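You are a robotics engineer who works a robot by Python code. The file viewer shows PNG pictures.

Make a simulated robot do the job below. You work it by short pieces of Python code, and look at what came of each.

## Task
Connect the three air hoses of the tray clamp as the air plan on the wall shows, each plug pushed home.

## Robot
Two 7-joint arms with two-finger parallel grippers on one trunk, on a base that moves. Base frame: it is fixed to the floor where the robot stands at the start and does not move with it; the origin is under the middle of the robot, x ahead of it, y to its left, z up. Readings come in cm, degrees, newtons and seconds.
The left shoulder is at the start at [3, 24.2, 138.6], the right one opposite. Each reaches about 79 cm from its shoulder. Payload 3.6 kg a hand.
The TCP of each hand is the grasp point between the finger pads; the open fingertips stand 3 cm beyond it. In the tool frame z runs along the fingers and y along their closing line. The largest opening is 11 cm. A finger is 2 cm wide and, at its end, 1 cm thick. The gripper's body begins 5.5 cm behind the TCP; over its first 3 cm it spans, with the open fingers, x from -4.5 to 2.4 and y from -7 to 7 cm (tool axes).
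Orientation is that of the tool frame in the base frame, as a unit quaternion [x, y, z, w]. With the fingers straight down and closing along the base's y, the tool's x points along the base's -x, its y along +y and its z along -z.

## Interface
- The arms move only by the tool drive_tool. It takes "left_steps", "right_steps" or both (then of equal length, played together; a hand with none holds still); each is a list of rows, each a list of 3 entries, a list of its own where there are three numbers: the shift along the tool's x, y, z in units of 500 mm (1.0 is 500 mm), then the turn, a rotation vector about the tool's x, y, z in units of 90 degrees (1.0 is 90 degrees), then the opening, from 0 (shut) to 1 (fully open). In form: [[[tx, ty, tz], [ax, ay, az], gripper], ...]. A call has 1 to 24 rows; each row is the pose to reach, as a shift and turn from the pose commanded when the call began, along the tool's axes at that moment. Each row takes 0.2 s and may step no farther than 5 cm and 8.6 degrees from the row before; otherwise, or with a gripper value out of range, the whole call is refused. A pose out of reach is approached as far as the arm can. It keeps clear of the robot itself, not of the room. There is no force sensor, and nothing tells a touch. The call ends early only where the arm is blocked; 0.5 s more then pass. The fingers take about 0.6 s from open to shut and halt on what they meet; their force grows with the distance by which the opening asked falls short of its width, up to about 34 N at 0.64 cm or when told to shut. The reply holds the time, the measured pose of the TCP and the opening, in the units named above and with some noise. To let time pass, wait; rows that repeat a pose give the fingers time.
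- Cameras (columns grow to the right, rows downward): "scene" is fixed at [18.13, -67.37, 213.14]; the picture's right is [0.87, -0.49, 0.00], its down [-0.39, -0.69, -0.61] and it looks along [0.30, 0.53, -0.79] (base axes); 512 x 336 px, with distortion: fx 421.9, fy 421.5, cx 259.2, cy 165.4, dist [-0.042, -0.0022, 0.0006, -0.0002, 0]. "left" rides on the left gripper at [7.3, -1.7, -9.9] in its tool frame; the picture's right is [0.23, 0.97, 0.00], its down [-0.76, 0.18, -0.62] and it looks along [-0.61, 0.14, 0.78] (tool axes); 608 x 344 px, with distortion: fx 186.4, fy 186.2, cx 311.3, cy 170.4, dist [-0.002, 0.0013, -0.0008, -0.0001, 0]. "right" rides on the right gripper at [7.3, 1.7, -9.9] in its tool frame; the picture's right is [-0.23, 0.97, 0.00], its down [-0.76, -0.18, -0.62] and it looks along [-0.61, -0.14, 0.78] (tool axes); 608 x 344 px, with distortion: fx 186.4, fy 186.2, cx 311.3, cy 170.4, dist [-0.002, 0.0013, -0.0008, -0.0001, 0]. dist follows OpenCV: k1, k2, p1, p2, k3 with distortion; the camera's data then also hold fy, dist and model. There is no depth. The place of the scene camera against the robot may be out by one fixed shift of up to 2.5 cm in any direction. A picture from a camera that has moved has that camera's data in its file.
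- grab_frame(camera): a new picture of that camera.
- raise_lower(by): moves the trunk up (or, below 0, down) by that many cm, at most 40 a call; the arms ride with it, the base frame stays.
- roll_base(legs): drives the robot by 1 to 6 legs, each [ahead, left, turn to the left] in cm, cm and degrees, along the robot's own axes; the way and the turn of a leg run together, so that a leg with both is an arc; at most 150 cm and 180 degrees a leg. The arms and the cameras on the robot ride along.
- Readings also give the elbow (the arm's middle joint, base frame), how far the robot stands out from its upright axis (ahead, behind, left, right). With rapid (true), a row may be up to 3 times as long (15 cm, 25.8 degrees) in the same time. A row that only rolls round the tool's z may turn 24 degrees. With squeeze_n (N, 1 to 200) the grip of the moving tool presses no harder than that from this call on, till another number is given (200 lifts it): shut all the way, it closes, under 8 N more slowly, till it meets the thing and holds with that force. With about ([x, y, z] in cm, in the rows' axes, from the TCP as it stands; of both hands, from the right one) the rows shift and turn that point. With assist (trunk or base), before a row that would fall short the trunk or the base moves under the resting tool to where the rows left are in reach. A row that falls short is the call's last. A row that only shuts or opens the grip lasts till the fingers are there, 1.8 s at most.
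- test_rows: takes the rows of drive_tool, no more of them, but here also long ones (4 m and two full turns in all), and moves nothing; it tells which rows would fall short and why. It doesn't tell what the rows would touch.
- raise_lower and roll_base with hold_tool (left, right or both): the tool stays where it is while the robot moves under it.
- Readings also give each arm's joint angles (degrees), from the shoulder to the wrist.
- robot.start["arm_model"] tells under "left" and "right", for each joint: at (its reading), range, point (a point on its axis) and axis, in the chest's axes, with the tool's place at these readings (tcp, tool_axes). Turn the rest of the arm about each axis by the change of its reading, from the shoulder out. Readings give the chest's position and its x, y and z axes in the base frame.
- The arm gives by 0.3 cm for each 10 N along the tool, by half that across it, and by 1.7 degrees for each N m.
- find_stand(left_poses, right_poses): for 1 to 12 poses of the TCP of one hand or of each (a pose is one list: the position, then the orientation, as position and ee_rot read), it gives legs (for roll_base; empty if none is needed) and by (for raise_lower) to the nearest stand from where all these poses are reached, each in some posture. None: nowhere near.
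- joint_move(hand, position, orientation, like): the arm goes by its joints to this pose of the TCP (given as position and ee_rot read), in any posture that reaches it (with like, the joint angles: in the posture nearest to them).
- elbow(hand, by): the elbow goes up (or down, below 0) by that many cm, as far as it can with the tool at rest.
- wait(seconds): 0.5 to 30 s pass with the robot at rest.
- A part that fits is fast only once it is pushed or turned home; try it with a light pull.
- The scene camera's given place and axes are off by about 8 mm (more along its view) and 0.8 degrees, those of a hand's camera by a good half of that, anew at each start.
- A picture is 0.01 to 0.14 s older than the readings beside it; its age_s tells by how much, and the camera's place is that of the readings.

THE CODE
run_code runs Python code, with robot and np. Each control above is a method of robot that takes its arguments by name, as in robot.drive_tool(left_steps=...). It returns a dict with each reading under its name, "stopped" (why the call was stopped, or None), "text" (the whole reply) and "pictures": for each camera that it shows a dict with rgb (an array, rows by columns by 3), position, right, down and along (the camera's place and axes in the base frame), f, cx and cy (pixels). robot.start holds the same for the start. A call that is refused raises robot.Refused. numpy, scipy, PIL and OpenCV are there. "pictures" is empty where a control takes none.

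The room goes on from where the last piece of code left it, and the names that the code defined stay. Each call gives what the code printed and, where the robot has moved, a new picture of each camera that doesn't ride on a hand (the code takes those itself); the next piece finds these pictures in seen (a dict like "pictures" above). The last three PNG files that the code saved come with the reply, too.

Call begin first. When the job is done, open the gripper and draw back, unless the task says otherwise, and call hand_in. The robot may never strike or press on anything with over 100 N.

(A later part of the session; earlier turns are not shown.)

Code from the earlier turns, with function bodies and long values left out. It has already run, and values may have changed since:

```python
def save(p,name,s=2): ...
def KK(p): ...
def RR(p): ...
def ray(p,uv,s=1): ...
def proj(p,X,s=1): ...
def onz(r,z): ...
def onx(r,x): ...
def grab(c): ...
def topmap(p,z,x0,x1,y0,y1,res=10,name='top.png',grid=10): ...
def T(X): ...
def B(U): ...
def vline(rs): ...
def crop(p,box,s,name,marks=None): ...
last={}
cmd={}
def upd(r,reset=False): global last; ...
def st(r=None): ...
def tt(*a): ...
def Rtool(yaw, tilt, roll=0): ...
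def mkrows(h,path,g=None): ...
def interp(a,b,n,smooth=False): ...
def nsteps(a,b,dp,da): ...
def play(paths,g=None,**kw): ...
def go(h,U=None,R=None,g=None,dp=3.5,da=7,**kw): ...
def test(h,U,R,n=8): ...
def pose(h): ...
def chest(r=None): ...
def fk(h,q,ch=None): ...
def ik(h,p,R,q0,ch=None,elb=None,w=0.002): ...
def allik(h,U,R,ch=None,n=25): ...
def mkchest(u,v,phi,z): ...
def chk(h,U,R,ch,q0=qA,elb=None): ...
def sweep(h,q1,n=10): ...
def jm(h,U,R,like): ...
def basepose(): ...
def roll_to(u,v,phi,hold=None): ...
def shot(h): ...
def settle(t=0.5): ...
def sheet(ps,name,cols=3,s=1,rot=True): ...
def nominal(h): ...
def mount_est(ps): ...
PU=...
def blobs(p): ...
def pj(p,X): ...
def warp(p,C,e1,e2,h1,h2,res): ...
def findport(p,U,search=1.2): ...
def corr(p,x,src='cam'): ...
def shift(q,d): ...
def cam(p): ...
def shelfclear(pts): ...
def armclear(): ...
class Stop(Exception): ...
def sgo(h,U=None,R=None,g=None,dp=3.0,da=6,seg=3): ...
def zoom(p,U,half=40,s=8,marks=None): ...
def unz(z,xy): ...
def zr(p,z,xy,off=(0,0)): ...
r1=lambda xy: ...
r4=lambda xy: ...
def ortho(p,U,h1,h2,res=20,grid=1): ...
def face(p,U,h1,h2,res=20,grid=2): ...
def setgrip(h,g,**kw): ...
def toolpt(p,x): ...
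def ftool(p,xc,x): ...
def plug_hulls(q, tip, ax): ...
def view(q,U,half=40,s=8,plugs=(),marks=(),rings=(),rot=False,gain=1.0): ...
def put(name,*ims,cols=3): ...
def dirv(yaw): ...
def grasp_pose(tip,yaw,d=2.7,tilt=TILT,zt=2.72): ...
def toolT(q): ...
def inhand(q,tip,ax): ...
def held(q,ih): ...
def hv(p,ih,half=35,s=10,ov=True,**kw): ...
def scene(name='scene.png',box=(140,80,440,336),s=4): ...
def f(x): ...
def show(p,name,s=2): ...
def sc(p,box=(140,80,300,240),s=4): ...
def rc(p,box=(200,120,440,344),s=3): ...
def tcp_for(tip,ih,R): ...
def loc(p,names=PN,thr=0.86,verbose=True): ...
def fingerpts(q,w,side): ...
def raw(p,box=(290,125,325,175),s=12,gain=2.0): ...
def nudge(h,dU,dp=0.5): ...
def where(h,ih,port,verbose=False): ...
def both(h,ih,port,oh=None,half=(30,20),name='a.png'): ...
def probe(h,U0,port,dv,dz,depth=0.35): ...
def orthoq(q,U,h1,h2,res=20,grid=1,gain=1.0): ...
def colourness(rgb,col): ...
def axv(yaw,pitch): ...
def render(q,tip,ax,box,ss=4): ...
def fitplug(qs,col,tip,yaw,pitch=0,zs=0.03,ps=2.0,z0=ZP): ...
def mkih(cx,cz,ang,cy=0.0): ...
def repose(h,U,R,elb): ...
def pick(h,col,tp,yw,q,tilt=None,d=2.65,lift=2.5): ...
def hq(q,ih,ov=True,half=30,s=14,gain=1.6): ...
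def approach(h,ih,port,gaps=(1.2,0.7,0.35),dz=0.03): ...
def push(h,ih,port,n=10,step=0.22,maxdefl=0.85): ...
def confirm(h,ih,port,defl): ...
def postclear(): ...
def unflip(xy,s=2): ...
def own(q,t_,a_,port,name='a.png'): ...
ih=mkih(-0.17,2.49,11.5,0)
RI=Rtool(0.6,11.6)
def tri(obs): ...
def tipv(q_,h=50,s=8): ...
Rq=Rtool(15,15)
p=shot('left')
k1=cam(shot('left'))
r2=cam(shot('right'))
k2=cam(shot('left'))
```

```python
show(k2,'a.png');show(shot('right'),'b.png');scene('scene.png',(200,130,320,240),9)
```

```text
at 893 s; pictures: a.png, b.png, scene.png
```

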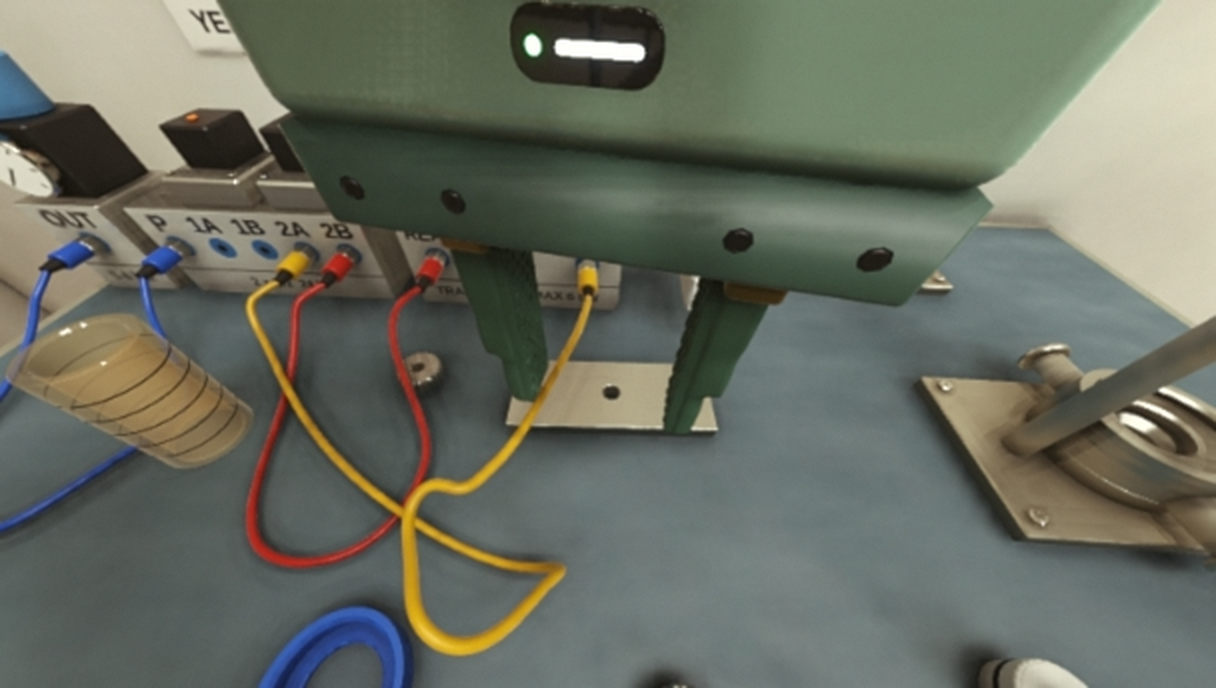

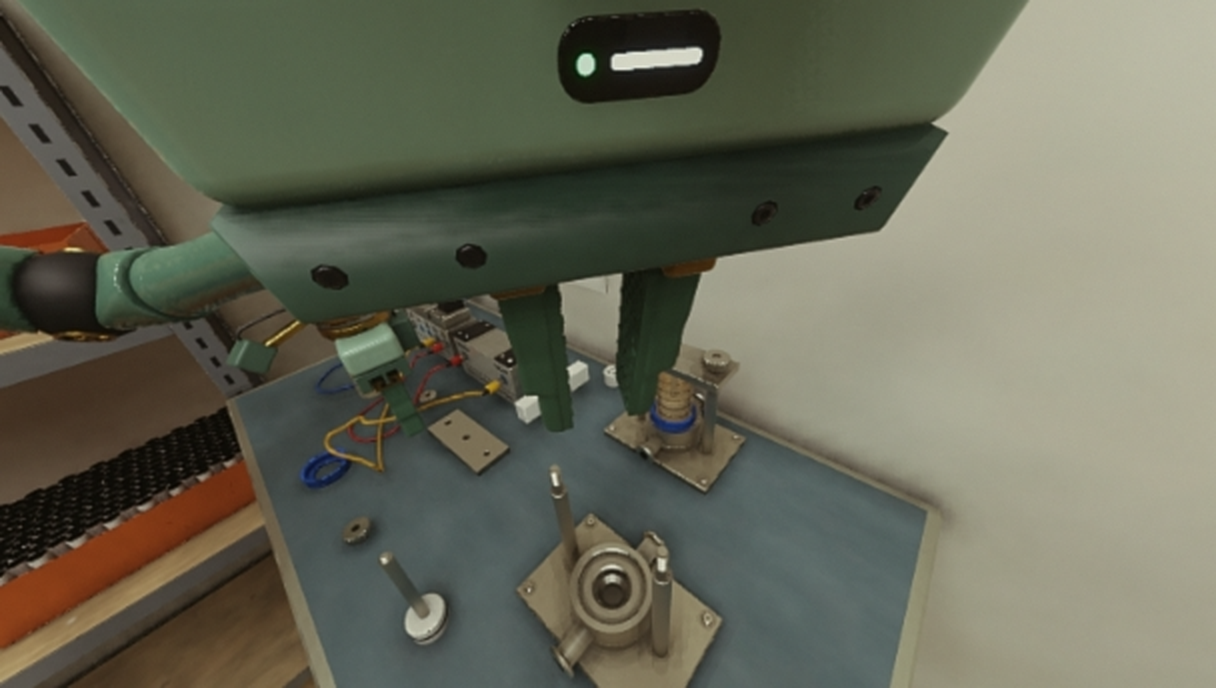

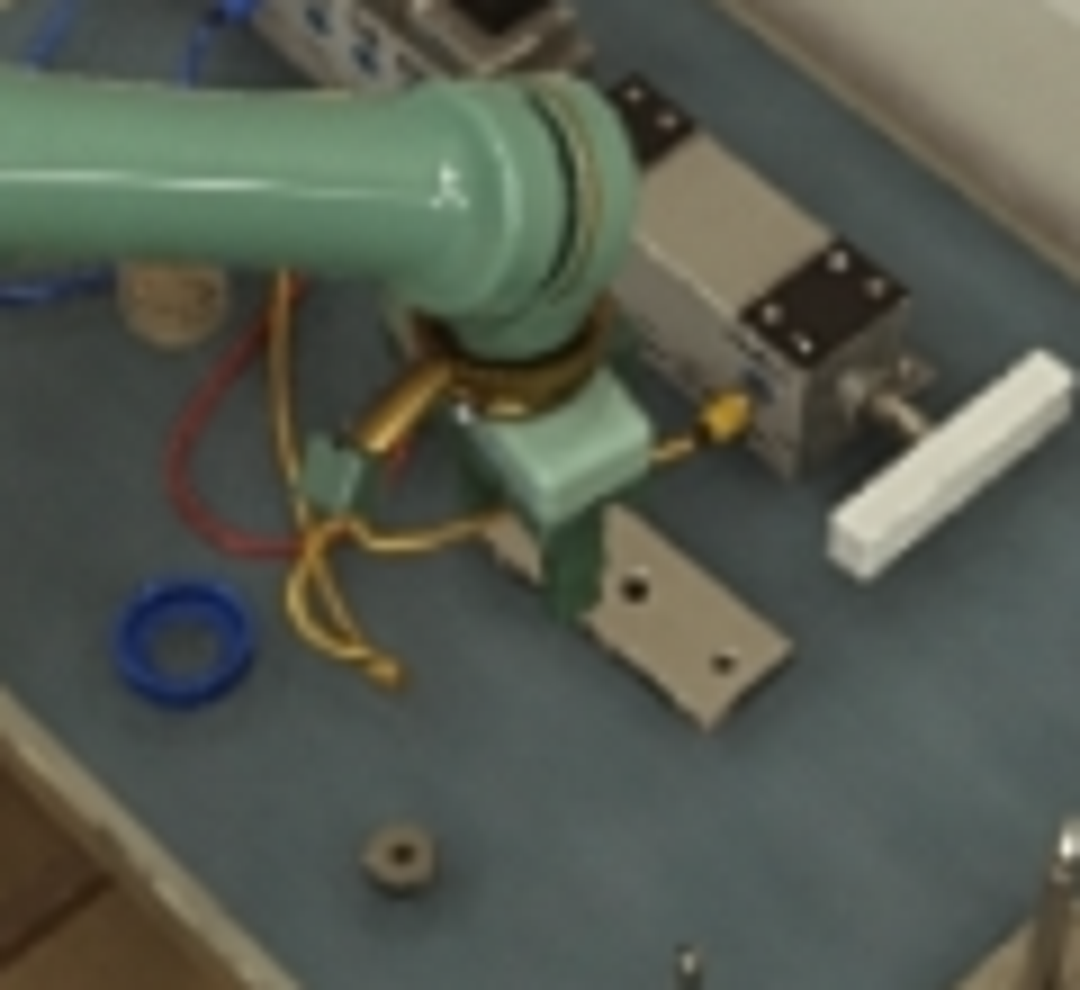

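```python
Q=[]
for U_,R_ in (([59,-11,103],Rtool(-10,3)),([57,-13,103],Rtool(-75,5))):
    sgo('left',U_,R_,dp=1.5);settle();Q.append(cam(shot('left')))
st();Q.append(cam(shot('right')))
Cc=np.array([53,-7,88.])
put('a.png',view(Q[0],Cc,70,6,gain=1.3),view(Q[1],Cc,70,6,gain=1.3));put('b.png',view(Q[2],Cc,42,12,gain=1.5))
```

```text
t 899.7 stopped None base [13.3, -15.67, 13.5] chest [15.47, -14.96, 128.65]
left T [ 57.13 -12.97 103.09] z [ 0.02 -0.08 -1.  ] x [-0.26  0.96 -0.09] w 4.98 elb [ 40.09  10.45 112.76] [60.1, 12.2, -53.7, 88.6, 106.9, -137.5, 35.6]
right T [ 56.92 -43.99 115.88] z [ 0.19  0.28 -0.94] x [-0.54 -0.77 -0.34] w 2.01 elb [ 32.39 -67.01 124.03] [76.1, 56.6, -56.5, 106.6, 124.0, -110.1, 27.5]
at 900 s; pictures: scene, a.png, b.png
```

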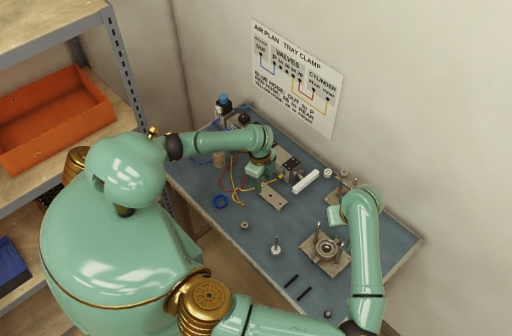

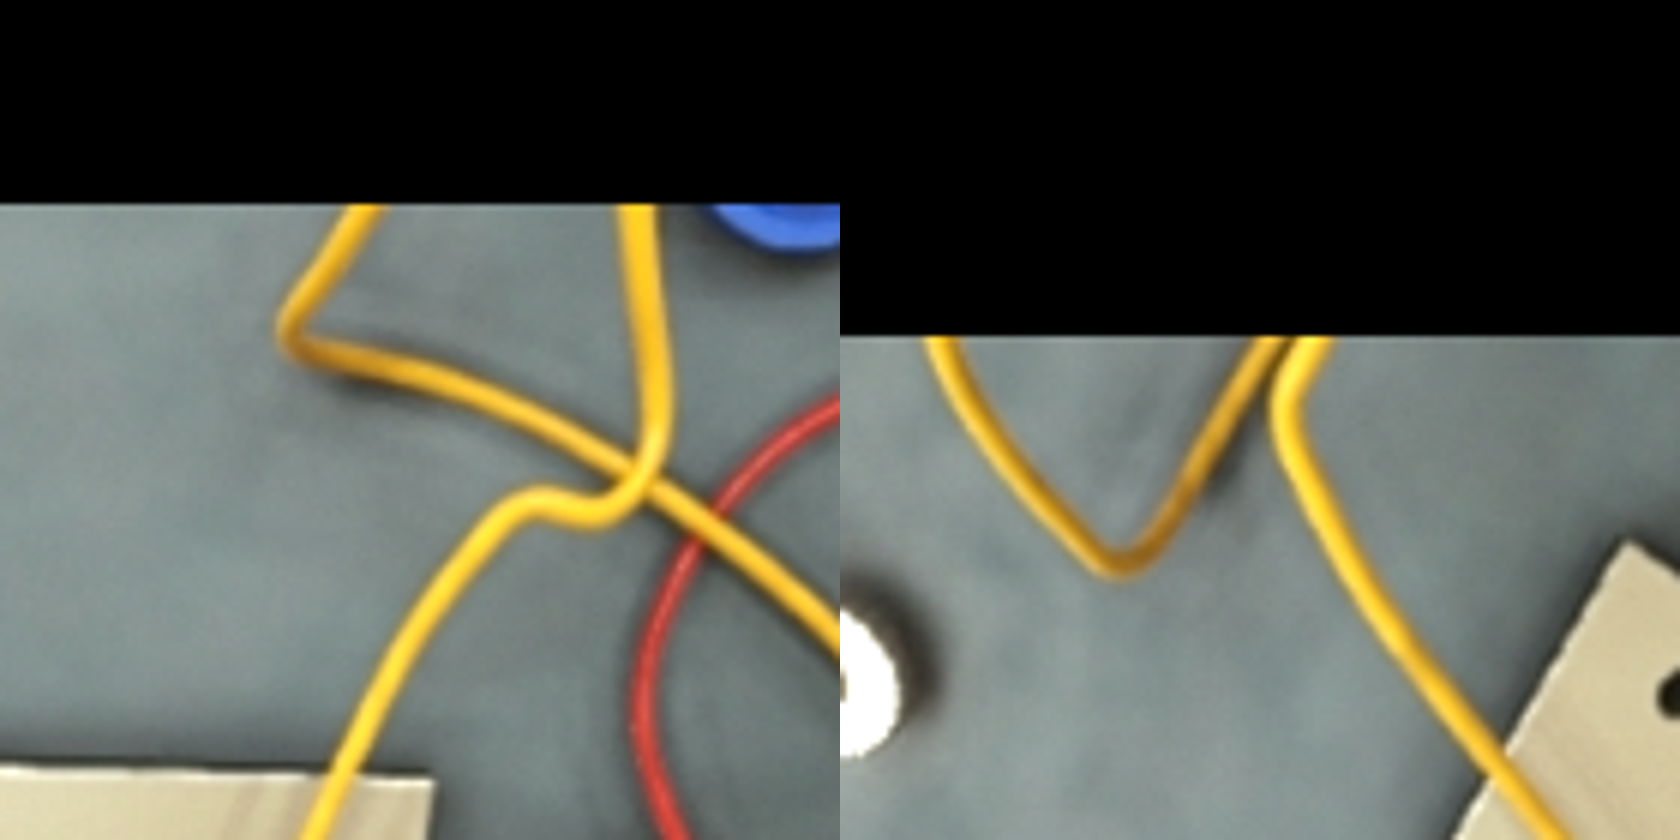

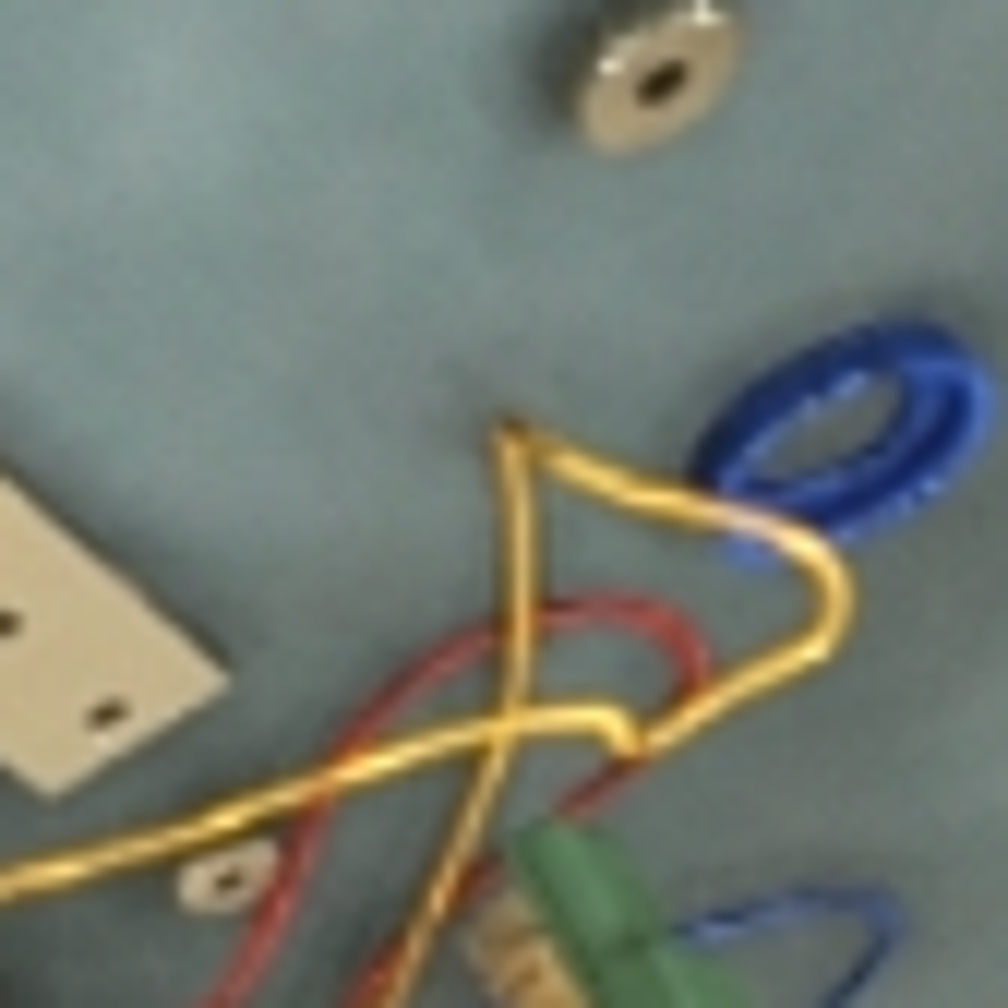

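```python
ax=np.array([1.,0,0])
sgo('left',[64,-8,104],Rtool(0,3),g=0.9,dp=2.0);sgo('left',[66.5,-5,103.5],Rtool(0,0),dp=2.0);settle();qA_=cam(shot('left'))
sgo('left',[64,8,105],Rtool(0,5),dp=2.0);settle();qB_=loc(shot('left'));st();print(armclear())
ims=[view(q_,PU[k]-[1.2,0,0],20,12,[(PU[k]+[0.9,0,0],ax)],gain=1.4) for q_,k in ((qA_,'FRONT'),(qA_,'REAR'),(qB_,'2B'),(qB_,'2A'),(qB_,'P'),(qB_,'OUT'))]
put('a.png',*ims);show(qB_,'b.png');show(qA_,'c.png')
```

```text
no ports
t 909.4 stopped None base [13.3, -15.67, 13.5] chest [15.46, -14.89, 128.84]
left T [ 64.16   8.   105.1 ] z [ 0.08  0.   -1.  ] x [-1.   -0.   -0.08] w 9.87 elb [ 37.94  21.58 116.59] [64.0, 33.5, -48.3, 81.8, 105.3, -130.7, 80.9]
right T [ 56.88 -43.98 115.86] z [ 0.19  0.28 -0.94] x [-0.54 -0.77 -0.34] w 2.01 elb [ 32.39 -67.01 124.03] [76.0, 56.7, -56.5, 106.7, 124.0, -110.1, 27.5]
13.000554042942479
at 909 s; pictures: scene, a.png, b.png, c.png
```

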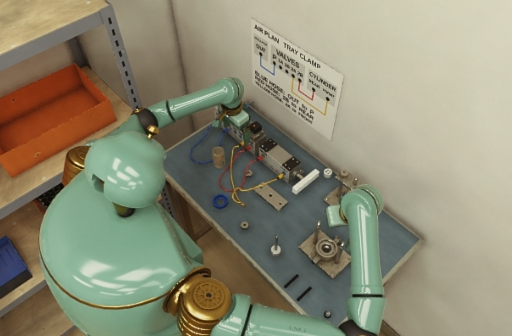

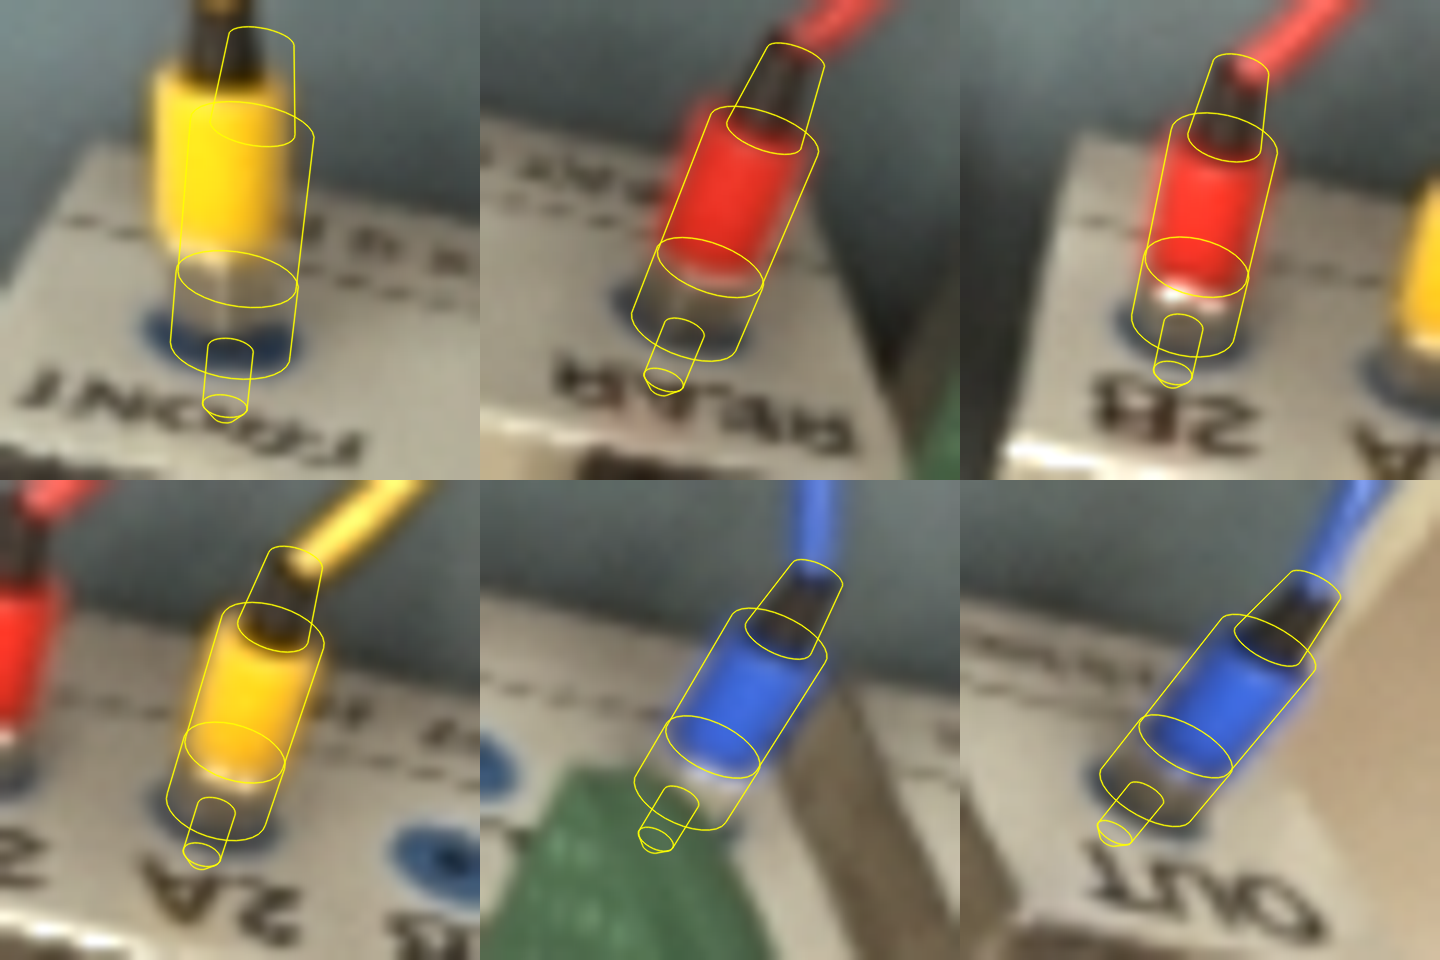

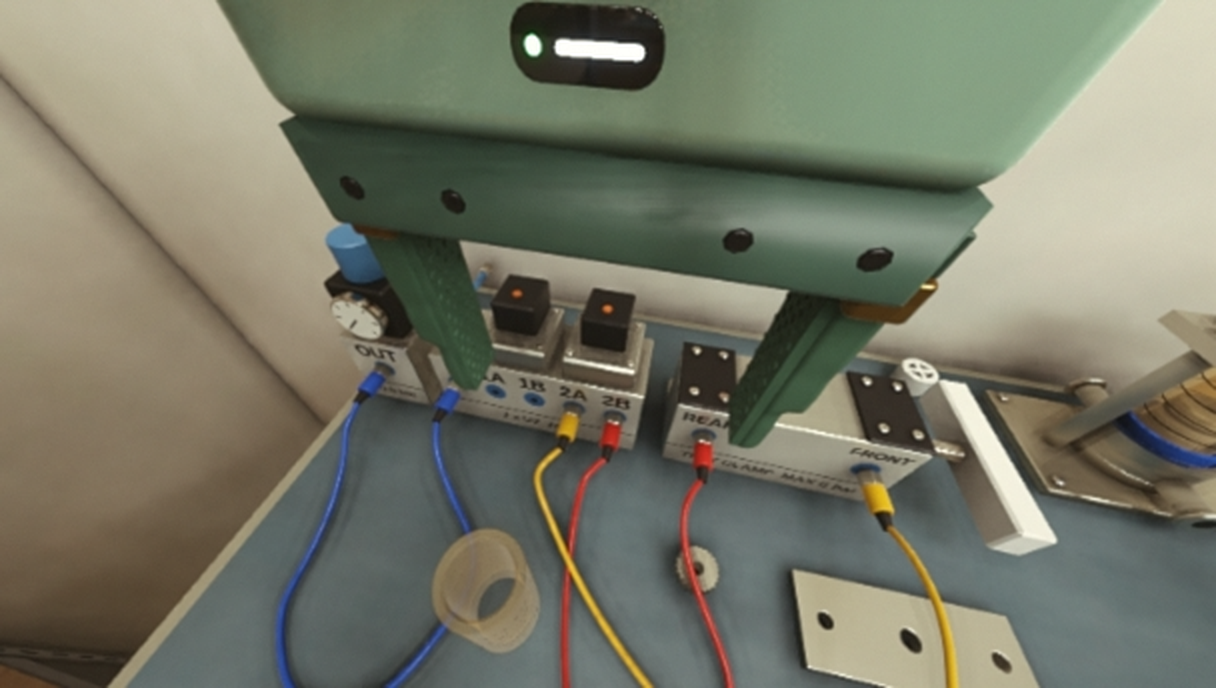

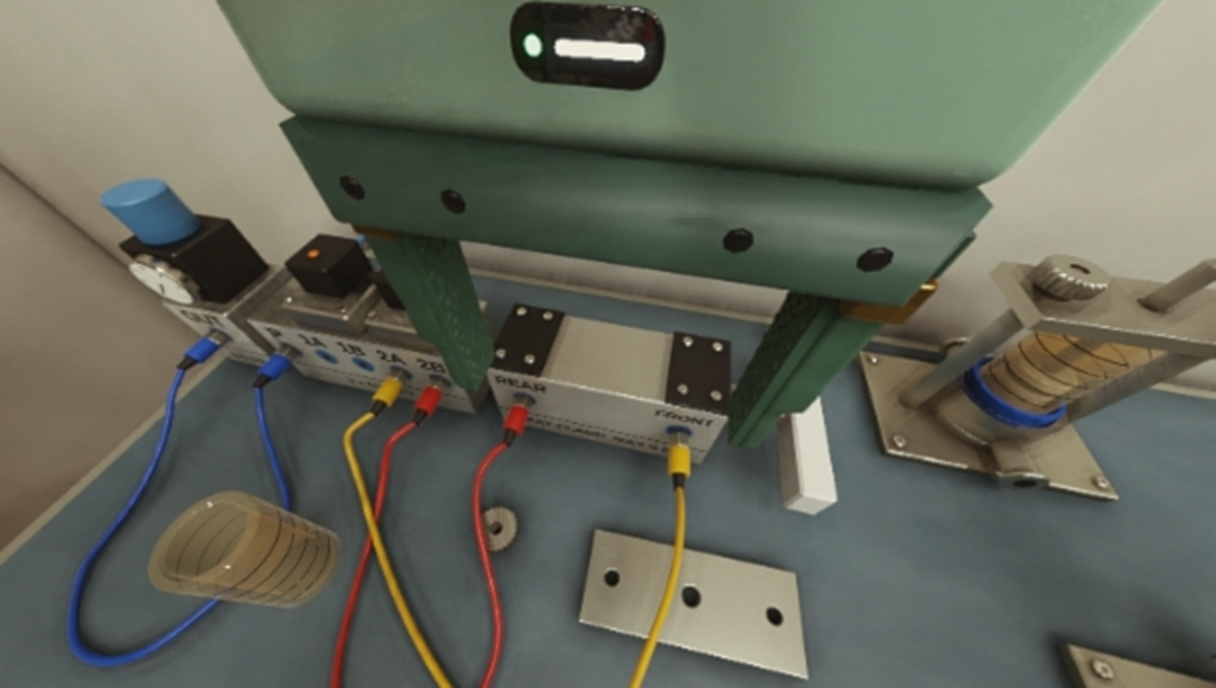

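```python
Q=[]
for U_,R_ in (([66,-6,101.5],Rtool(-65,15)),([65,-9.5,99],Rtool(0.6,11.6))):
    sgo('left',U_,R_,g=0.6,dp=2.0);settle();Q.append(loc(shot('left')))
st()
tp,yw,pt=fitplug([Q[0],Q[1],qA_,qB_],'yellow',PU['FRONT']+[0.45,0,0],4,pitch=0,zs=1.0,ps=20,z0=90.44)
print(tp-PU['FRONT'])
a_=axv(yw,pt);print(a_)
put('a.png',*[view(q_,PU['FRONT']-[1.6,0,0],26,11,[(tp,a_)],rings=[PU['FRONT']],gain=1.4) for q_ in (Q[0],Q[1],qB_)],*[view(q_,PU['FRONT']-[1.6,0,0],26,11,gain=1.4) for q_ in (Q[0],Q[1],qB_)])
```

```text
no ports
loc left ['1A'] [ 0.11 -0.06  0.01 -0.02 -0.06 -0.11] cost 2.1
t 918.2 stopped None base [13.3, -15.67, 13.5] chest [15.49, -14.92, 128.8]
left T [65.1  -9.55 99.04] z [ 0.2   0.   -0.98] x [-0.98 -0.01 -0.2 ] w 6.58 elb [ 39.27   8.71 111.5 ] [57.0, 8.4, -48.0, 74.3, 76.4, -121.7, 84.8]
right T [ 56.88 -43.99 115.87] z [ 0.19  0.28 -0.94] x [-0.54 -0.77 -0.34] w 2.01 elb [ 32.49 -66.84 124.07] [75.9, 56.7, -56.5, 106.7, 123.9, -110.0, 27.4]
fit tip [71.44 -9.38 91.2 ] centre [68.94 -9.79 90.42] yaw 9.4 pitch 17.0
[0.4  0.12 0.75]
[0.94 0.16 0.29]
at 918 s; pictures: scene, a.png
```

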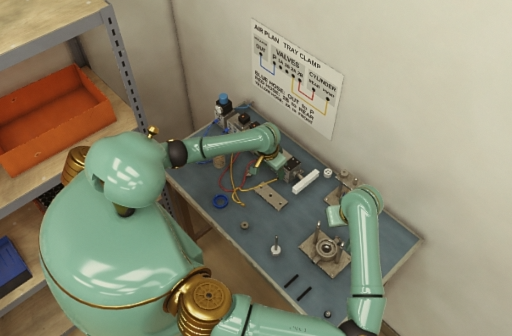

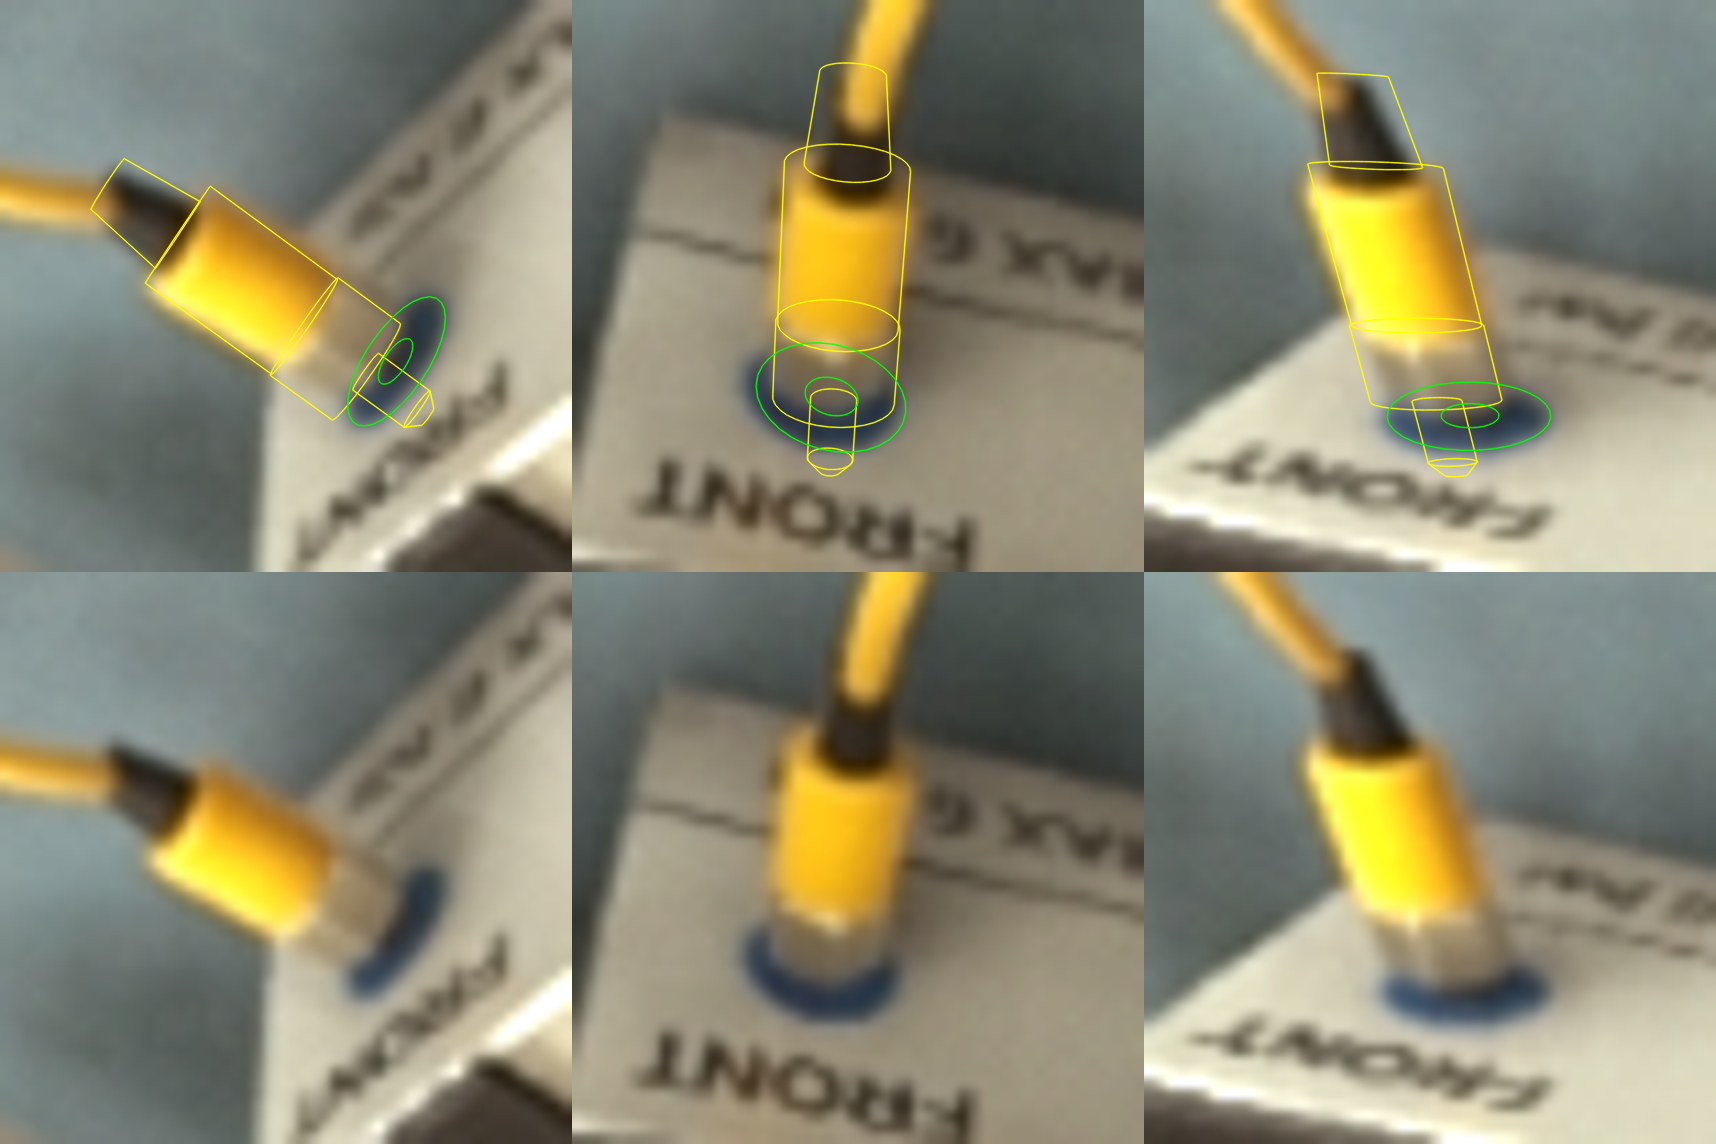

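```python
def inport(d,yw,pt):
    a=axv(yw,pt);return PU['FRONT']+[0.2,0,0]+(d-0.2)*a,a
def ringfit(q_,port='FRONT'):
    uv=pj(q_,B(PU[port]));return uv
QQ=[Q[0],shift(Q[1],np.array([0,0.06,0,0,0,0])),qB_]
t1,a1=inport(0.58,5,3)
put('a.png',*[view(q_,PU['FRONT']-[1.6,0,0],26,11,[(t1,a1)],rings=[PU['FRONT']],gain=1.4) for q_ in QQ],*[view(q_,PU['FRONT']-[1.6,0,0],26,11,[inport(0.58,5,-3)],rings=[PU['FRONT']],gain=1.4) for q_ in QQ])
```

```text
at 918 s; pictures: a.png
```

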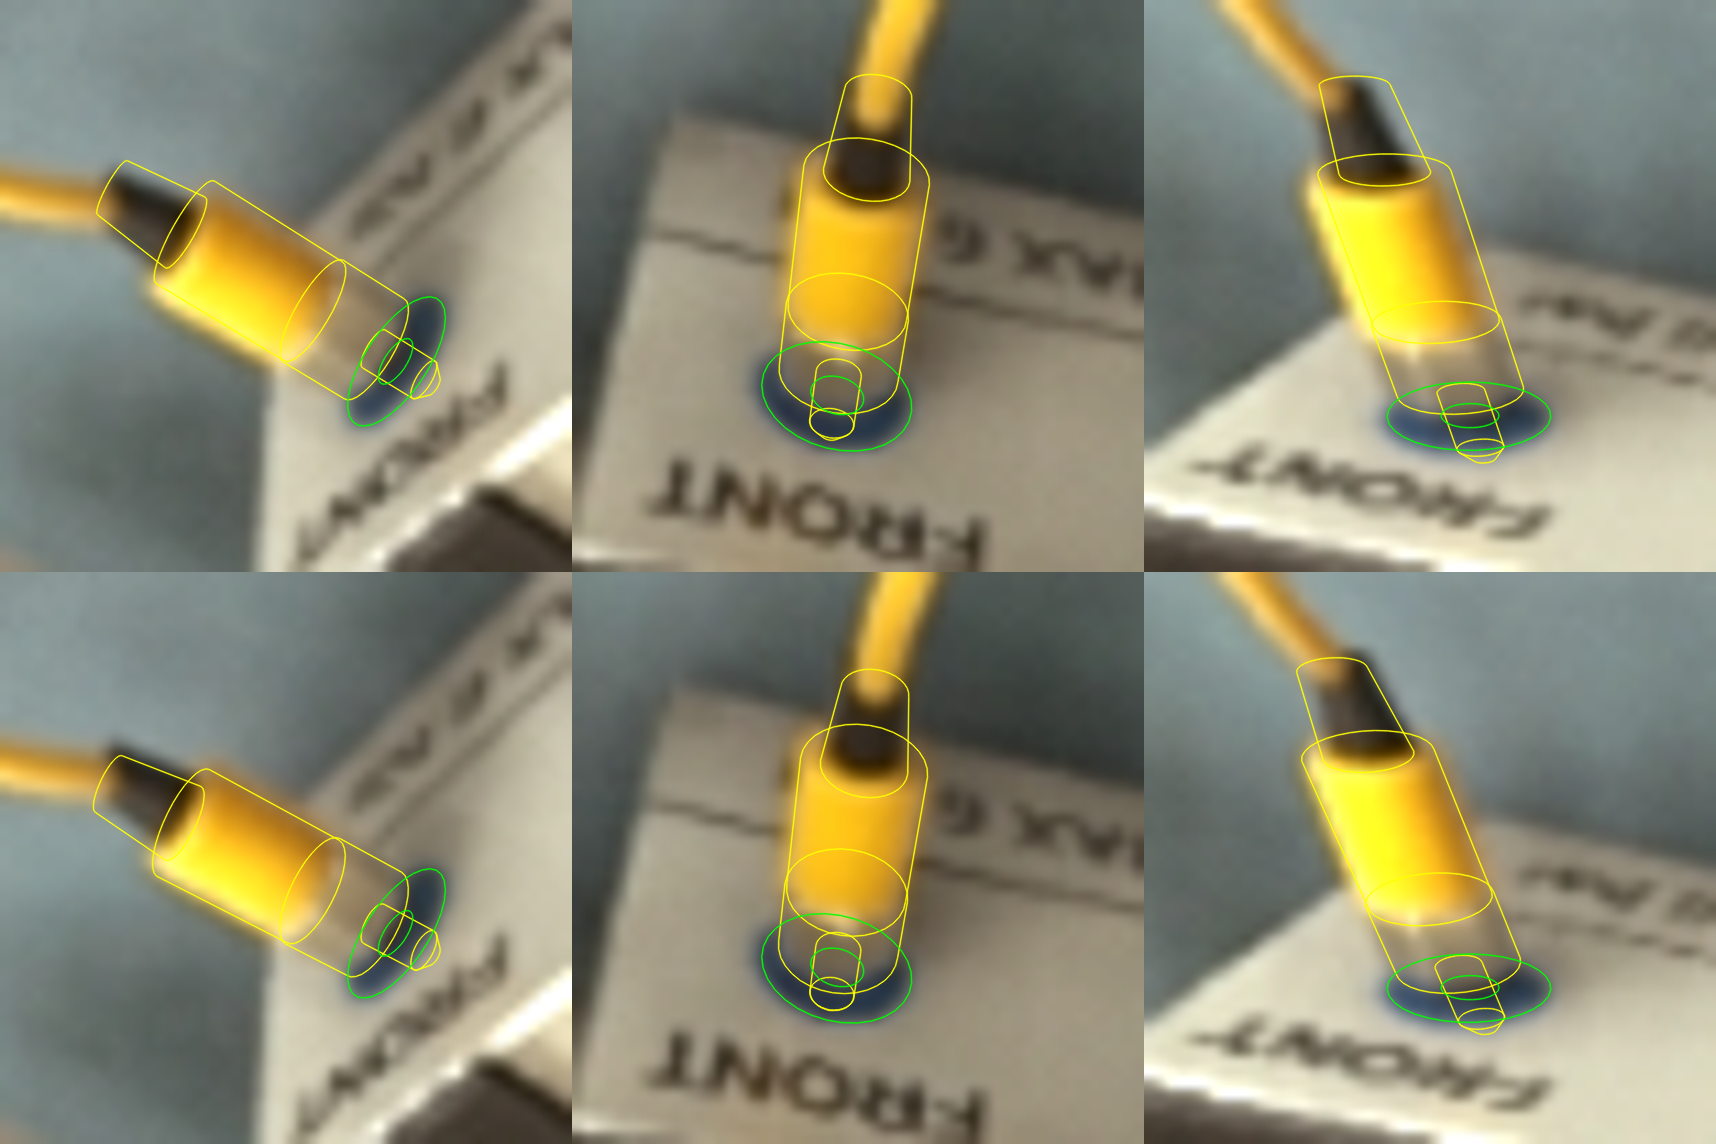

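```python
Ug=np.array([68.22,-9.50,92.80])
sgo('left',Ug+[0,0,3.0],RI,g=0.24,dp=1.2);sgo('left',Ug,RI,dp=0.5);settle()
q0,t_,a_=where('left',ih,'FRONT',verbose=True)
setgrip('left',0.0,squeeze_n=6);settle();q1,t_,a_=where('left',ih,'FRONT',verbose=True)
put('a.png',hq(q0,ih,s=13),hq(q1,ih,s=13));st()
```

```text
loc left ['1A'] [-0.01  0.    0.    0.    0.    0.01] cost 0.0
tip-port [ 0.51 -0.1  -0.02] axis [1.   0.01 0.  ] cmd [68.22 -9.5  92.8 ] meas [68.16 -9.52 92.9 ] w 2.68
loc left ['1A'] [ 0.05 -0.03 -0.03 -0.03 -0.   -0.05] cost 0.5
tip-port [ 0.64  0.03 -0.11] axis [1.   0.01 0.  ] cmd [68.22 -9.5  92.8 ] meas [68.22 -9.52 92.85] w 1.31
t 924.2 stopped None base [13.3, -15.67, 13.5] chest [15.52, -14.95, 128.8]
left T [68.22 -9.52 92.85] z [ 0.2   0.   -0.98] x [-0.98 -0.01 -0.2 ] w 1.31 elb [ 39.74   5.83 111.83] [58.3, 3.6, -50.2, 54.7, 65.0, -101.6, 68.2]
right T [ 56.89 -44.02 115.86] z [ 0.19  0.28 -0.94] x [-0.54 -0.77 -0.34] w 2.01 elb [ 32.49 -66.84 124.07] [75.9, 56.7, -56.5, 106.7, 123.9, -110.0, 27.4]
at 924 s; pictures: scene, a.png
```

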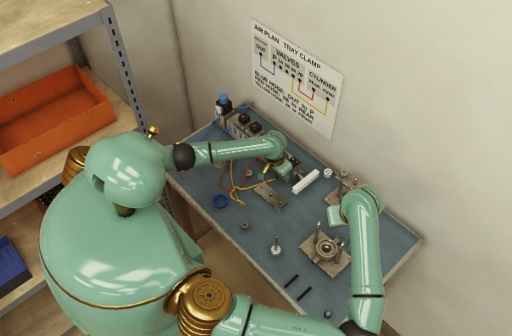

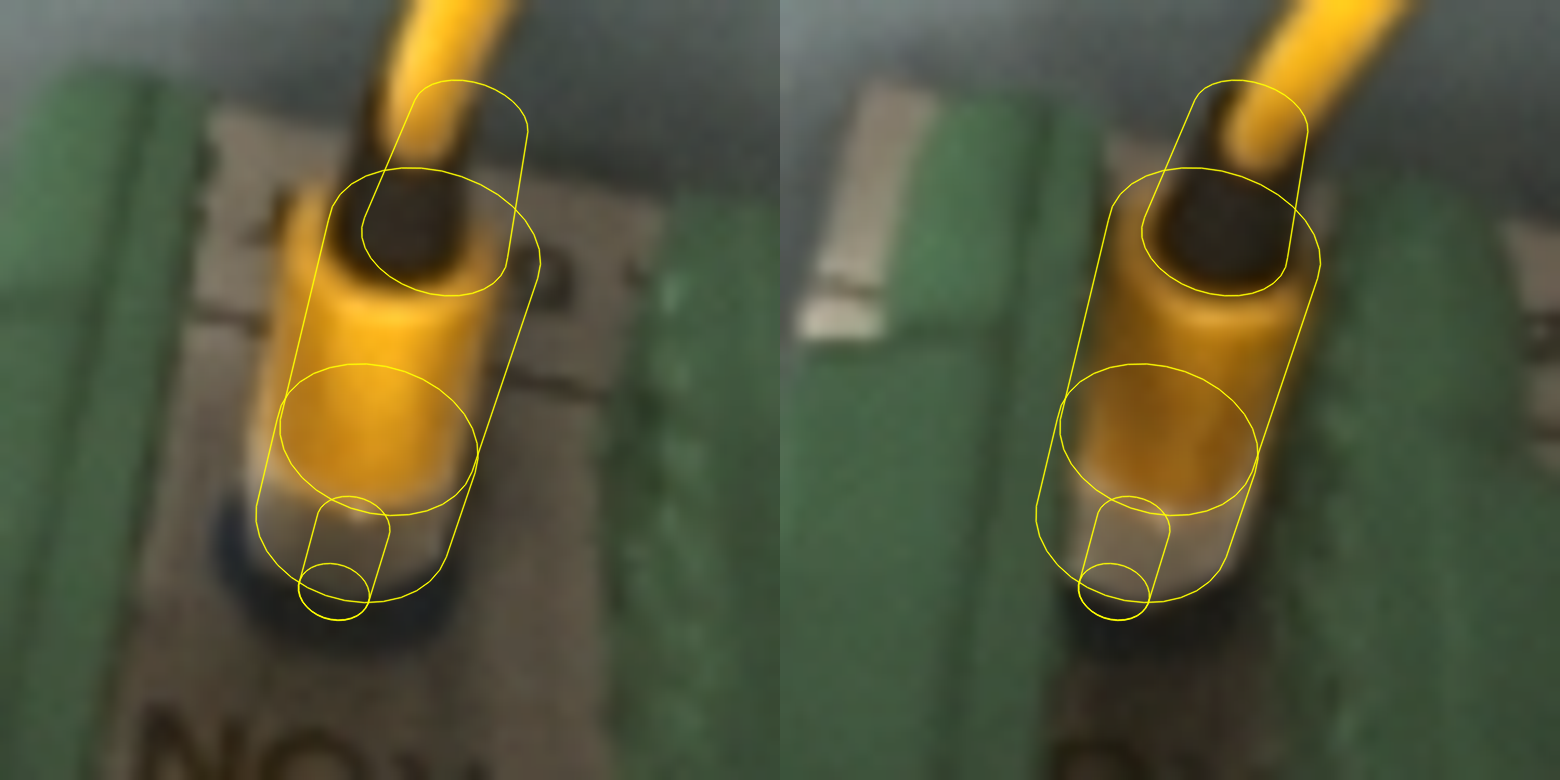

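```python
setgrip('left',0.0,squeeze_n=200);settle();q,t_,a_=where('left',ih,'FRONT');qs=[q]
for k in range(6):
    nudge('left',[0.17,0,0.0],dp=0.12);settle();q,t_,a_=where('left',ih,'FRONT');qs.append(q)
    if T(cmd['left'][0])[0]-T(last['left_position'])[0]>0.68: break
put('a.png',*[hq(q_,ih,s=9) for q_ in (qs[0],qs[2],qs[-1])],*[hq(q_,ih,False,s=9) for q_ in (qs[0],qs[2],qs[-1])])
```

```text
tip-port [ 0.58 -0.06 -0.12] axis [ 1.  0. -0.] cmd [68.22 -9.5  92.8 ] meas [68.2  -9.53 92.85] w 1.23
tip-port [ 0.6  -0.09 -0.08] axis [ 1.    0.01 -0.  ] cmd [68.39 -9.5  92.8 ] meas [68.21 -9.53 92.86] w 1.23
tip-port [ 0.56 -0.14 -0.09] axis [ 1.    0.01 -0.  ] cmd [68.56 -9.5  92.8 ] meas [68.22 -9.54 92.87] w 1.23
tip-port [ 0.68 -0.06 -0.07] axis [ 1.    0.   -0.01] cmd [68.73 -9.5  92.8 ] meas [68.46 -9.62 92.82] w 1.23
tip-port [ 0.81 -0.25 -0.05] axis [ 1.    0.01 -0.01] cmd [68.9 -9.5 92.8] meas [68.53 -9.49 92.79] w 1.23
tip-port [ 0.92 -0.16 -0.09] axis [ 1.    0.   -0.01] cmd [69.07 -9.5  92.8 ] meas [68.65 -9.65 92.78] w 1.23
tip-port [ 0.95 -0.13 -0.07] axis [ 1.    0.   -0.01] cmd [69.24 -9.5  92.8 ] meas [68.67 -9.66 92.79] w 1.23
at 932 s; pictures: scene, a.png
```

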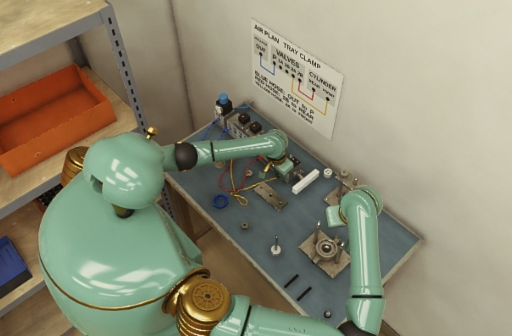

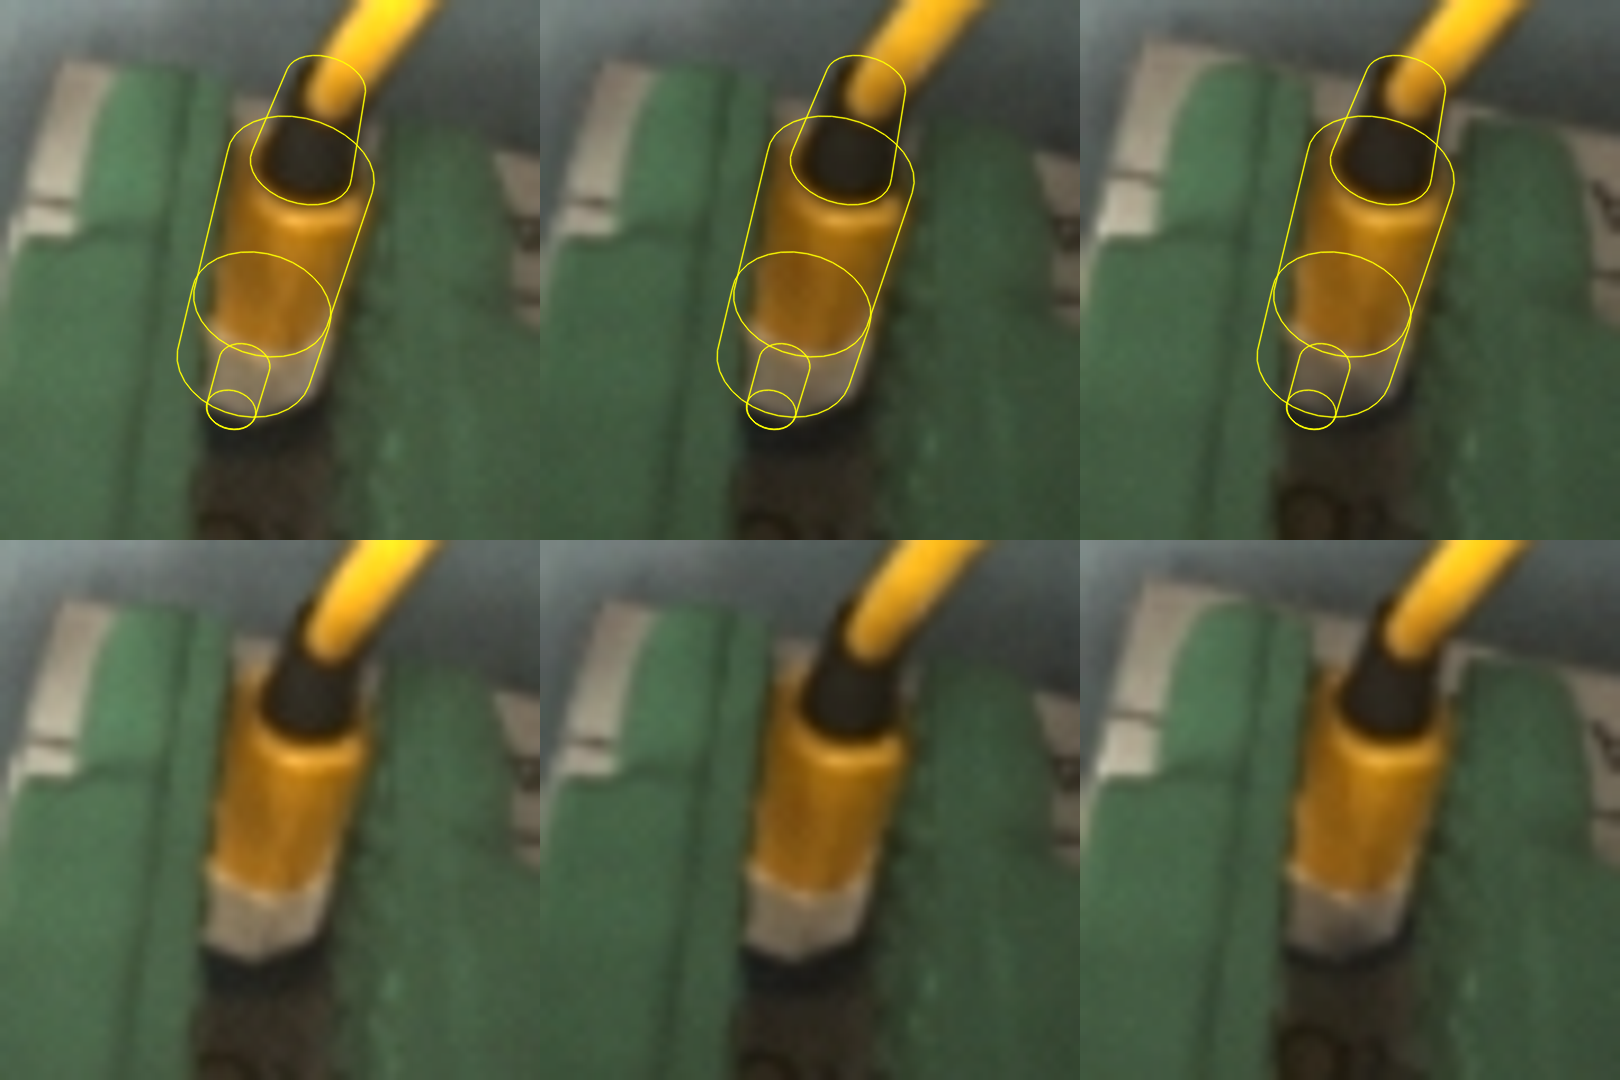

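```python
qs=[]
for du in (0.12,-0.68,-0.28,0.28,0.45,-0.45):
    nudge('left',[du,-0.03 if du==-0.68 else 0,0.0],dp=0.15);settle();q,t_,a_=where('left',ih,'FRONT');qs.append(q)
put('a.png',*[hq(q_,ih,False,s=9) for q_ in qs])
```

```text
tip-port [ 0.98 -0.12 -0.09] axis [ 1.    0.01 -0.02] cmd [69.36 -9.5  92.8 ] meas [68.68 -9.66 92.79] w 1.21
no ports
tip-port [ 0.81  0.04 -0.09] axis [ 1.  0. -0.] cmd [68.68 -9.53 92.8 ] meas [68.63 -9.64 92.74] w 1.19
tip-port [ 0.89 -0.17 -0.07] axis [1. 0. 0.] cmd [68.4  -9.53 92.8 ] meas [68.58 -9.56 92.83] w 1.19
tip-port [ 0.92 -0.16 -0.07] axis [ 1.    0.01 -0.  ] cmd [68.68 -9.53 92.8 ] meas [68.59 -9.57 92.84] w 1.19
tip-port [ 0.95 -0.16 -0.07] axis [ 1.    0.01 -0.01] cmd [69.13 -9.53 92.8 ] meas [68.63 -9.56 92.87] w 1.19
tip-port [ 0.88 -0.18 -0.05] axis [ 1.    0.   -0.01] cmd [68.68 -9.53 92.8 ] meas [68.6  -9.57 92.85] w 1.19
at 940 s; pictures: scene, a.png
```

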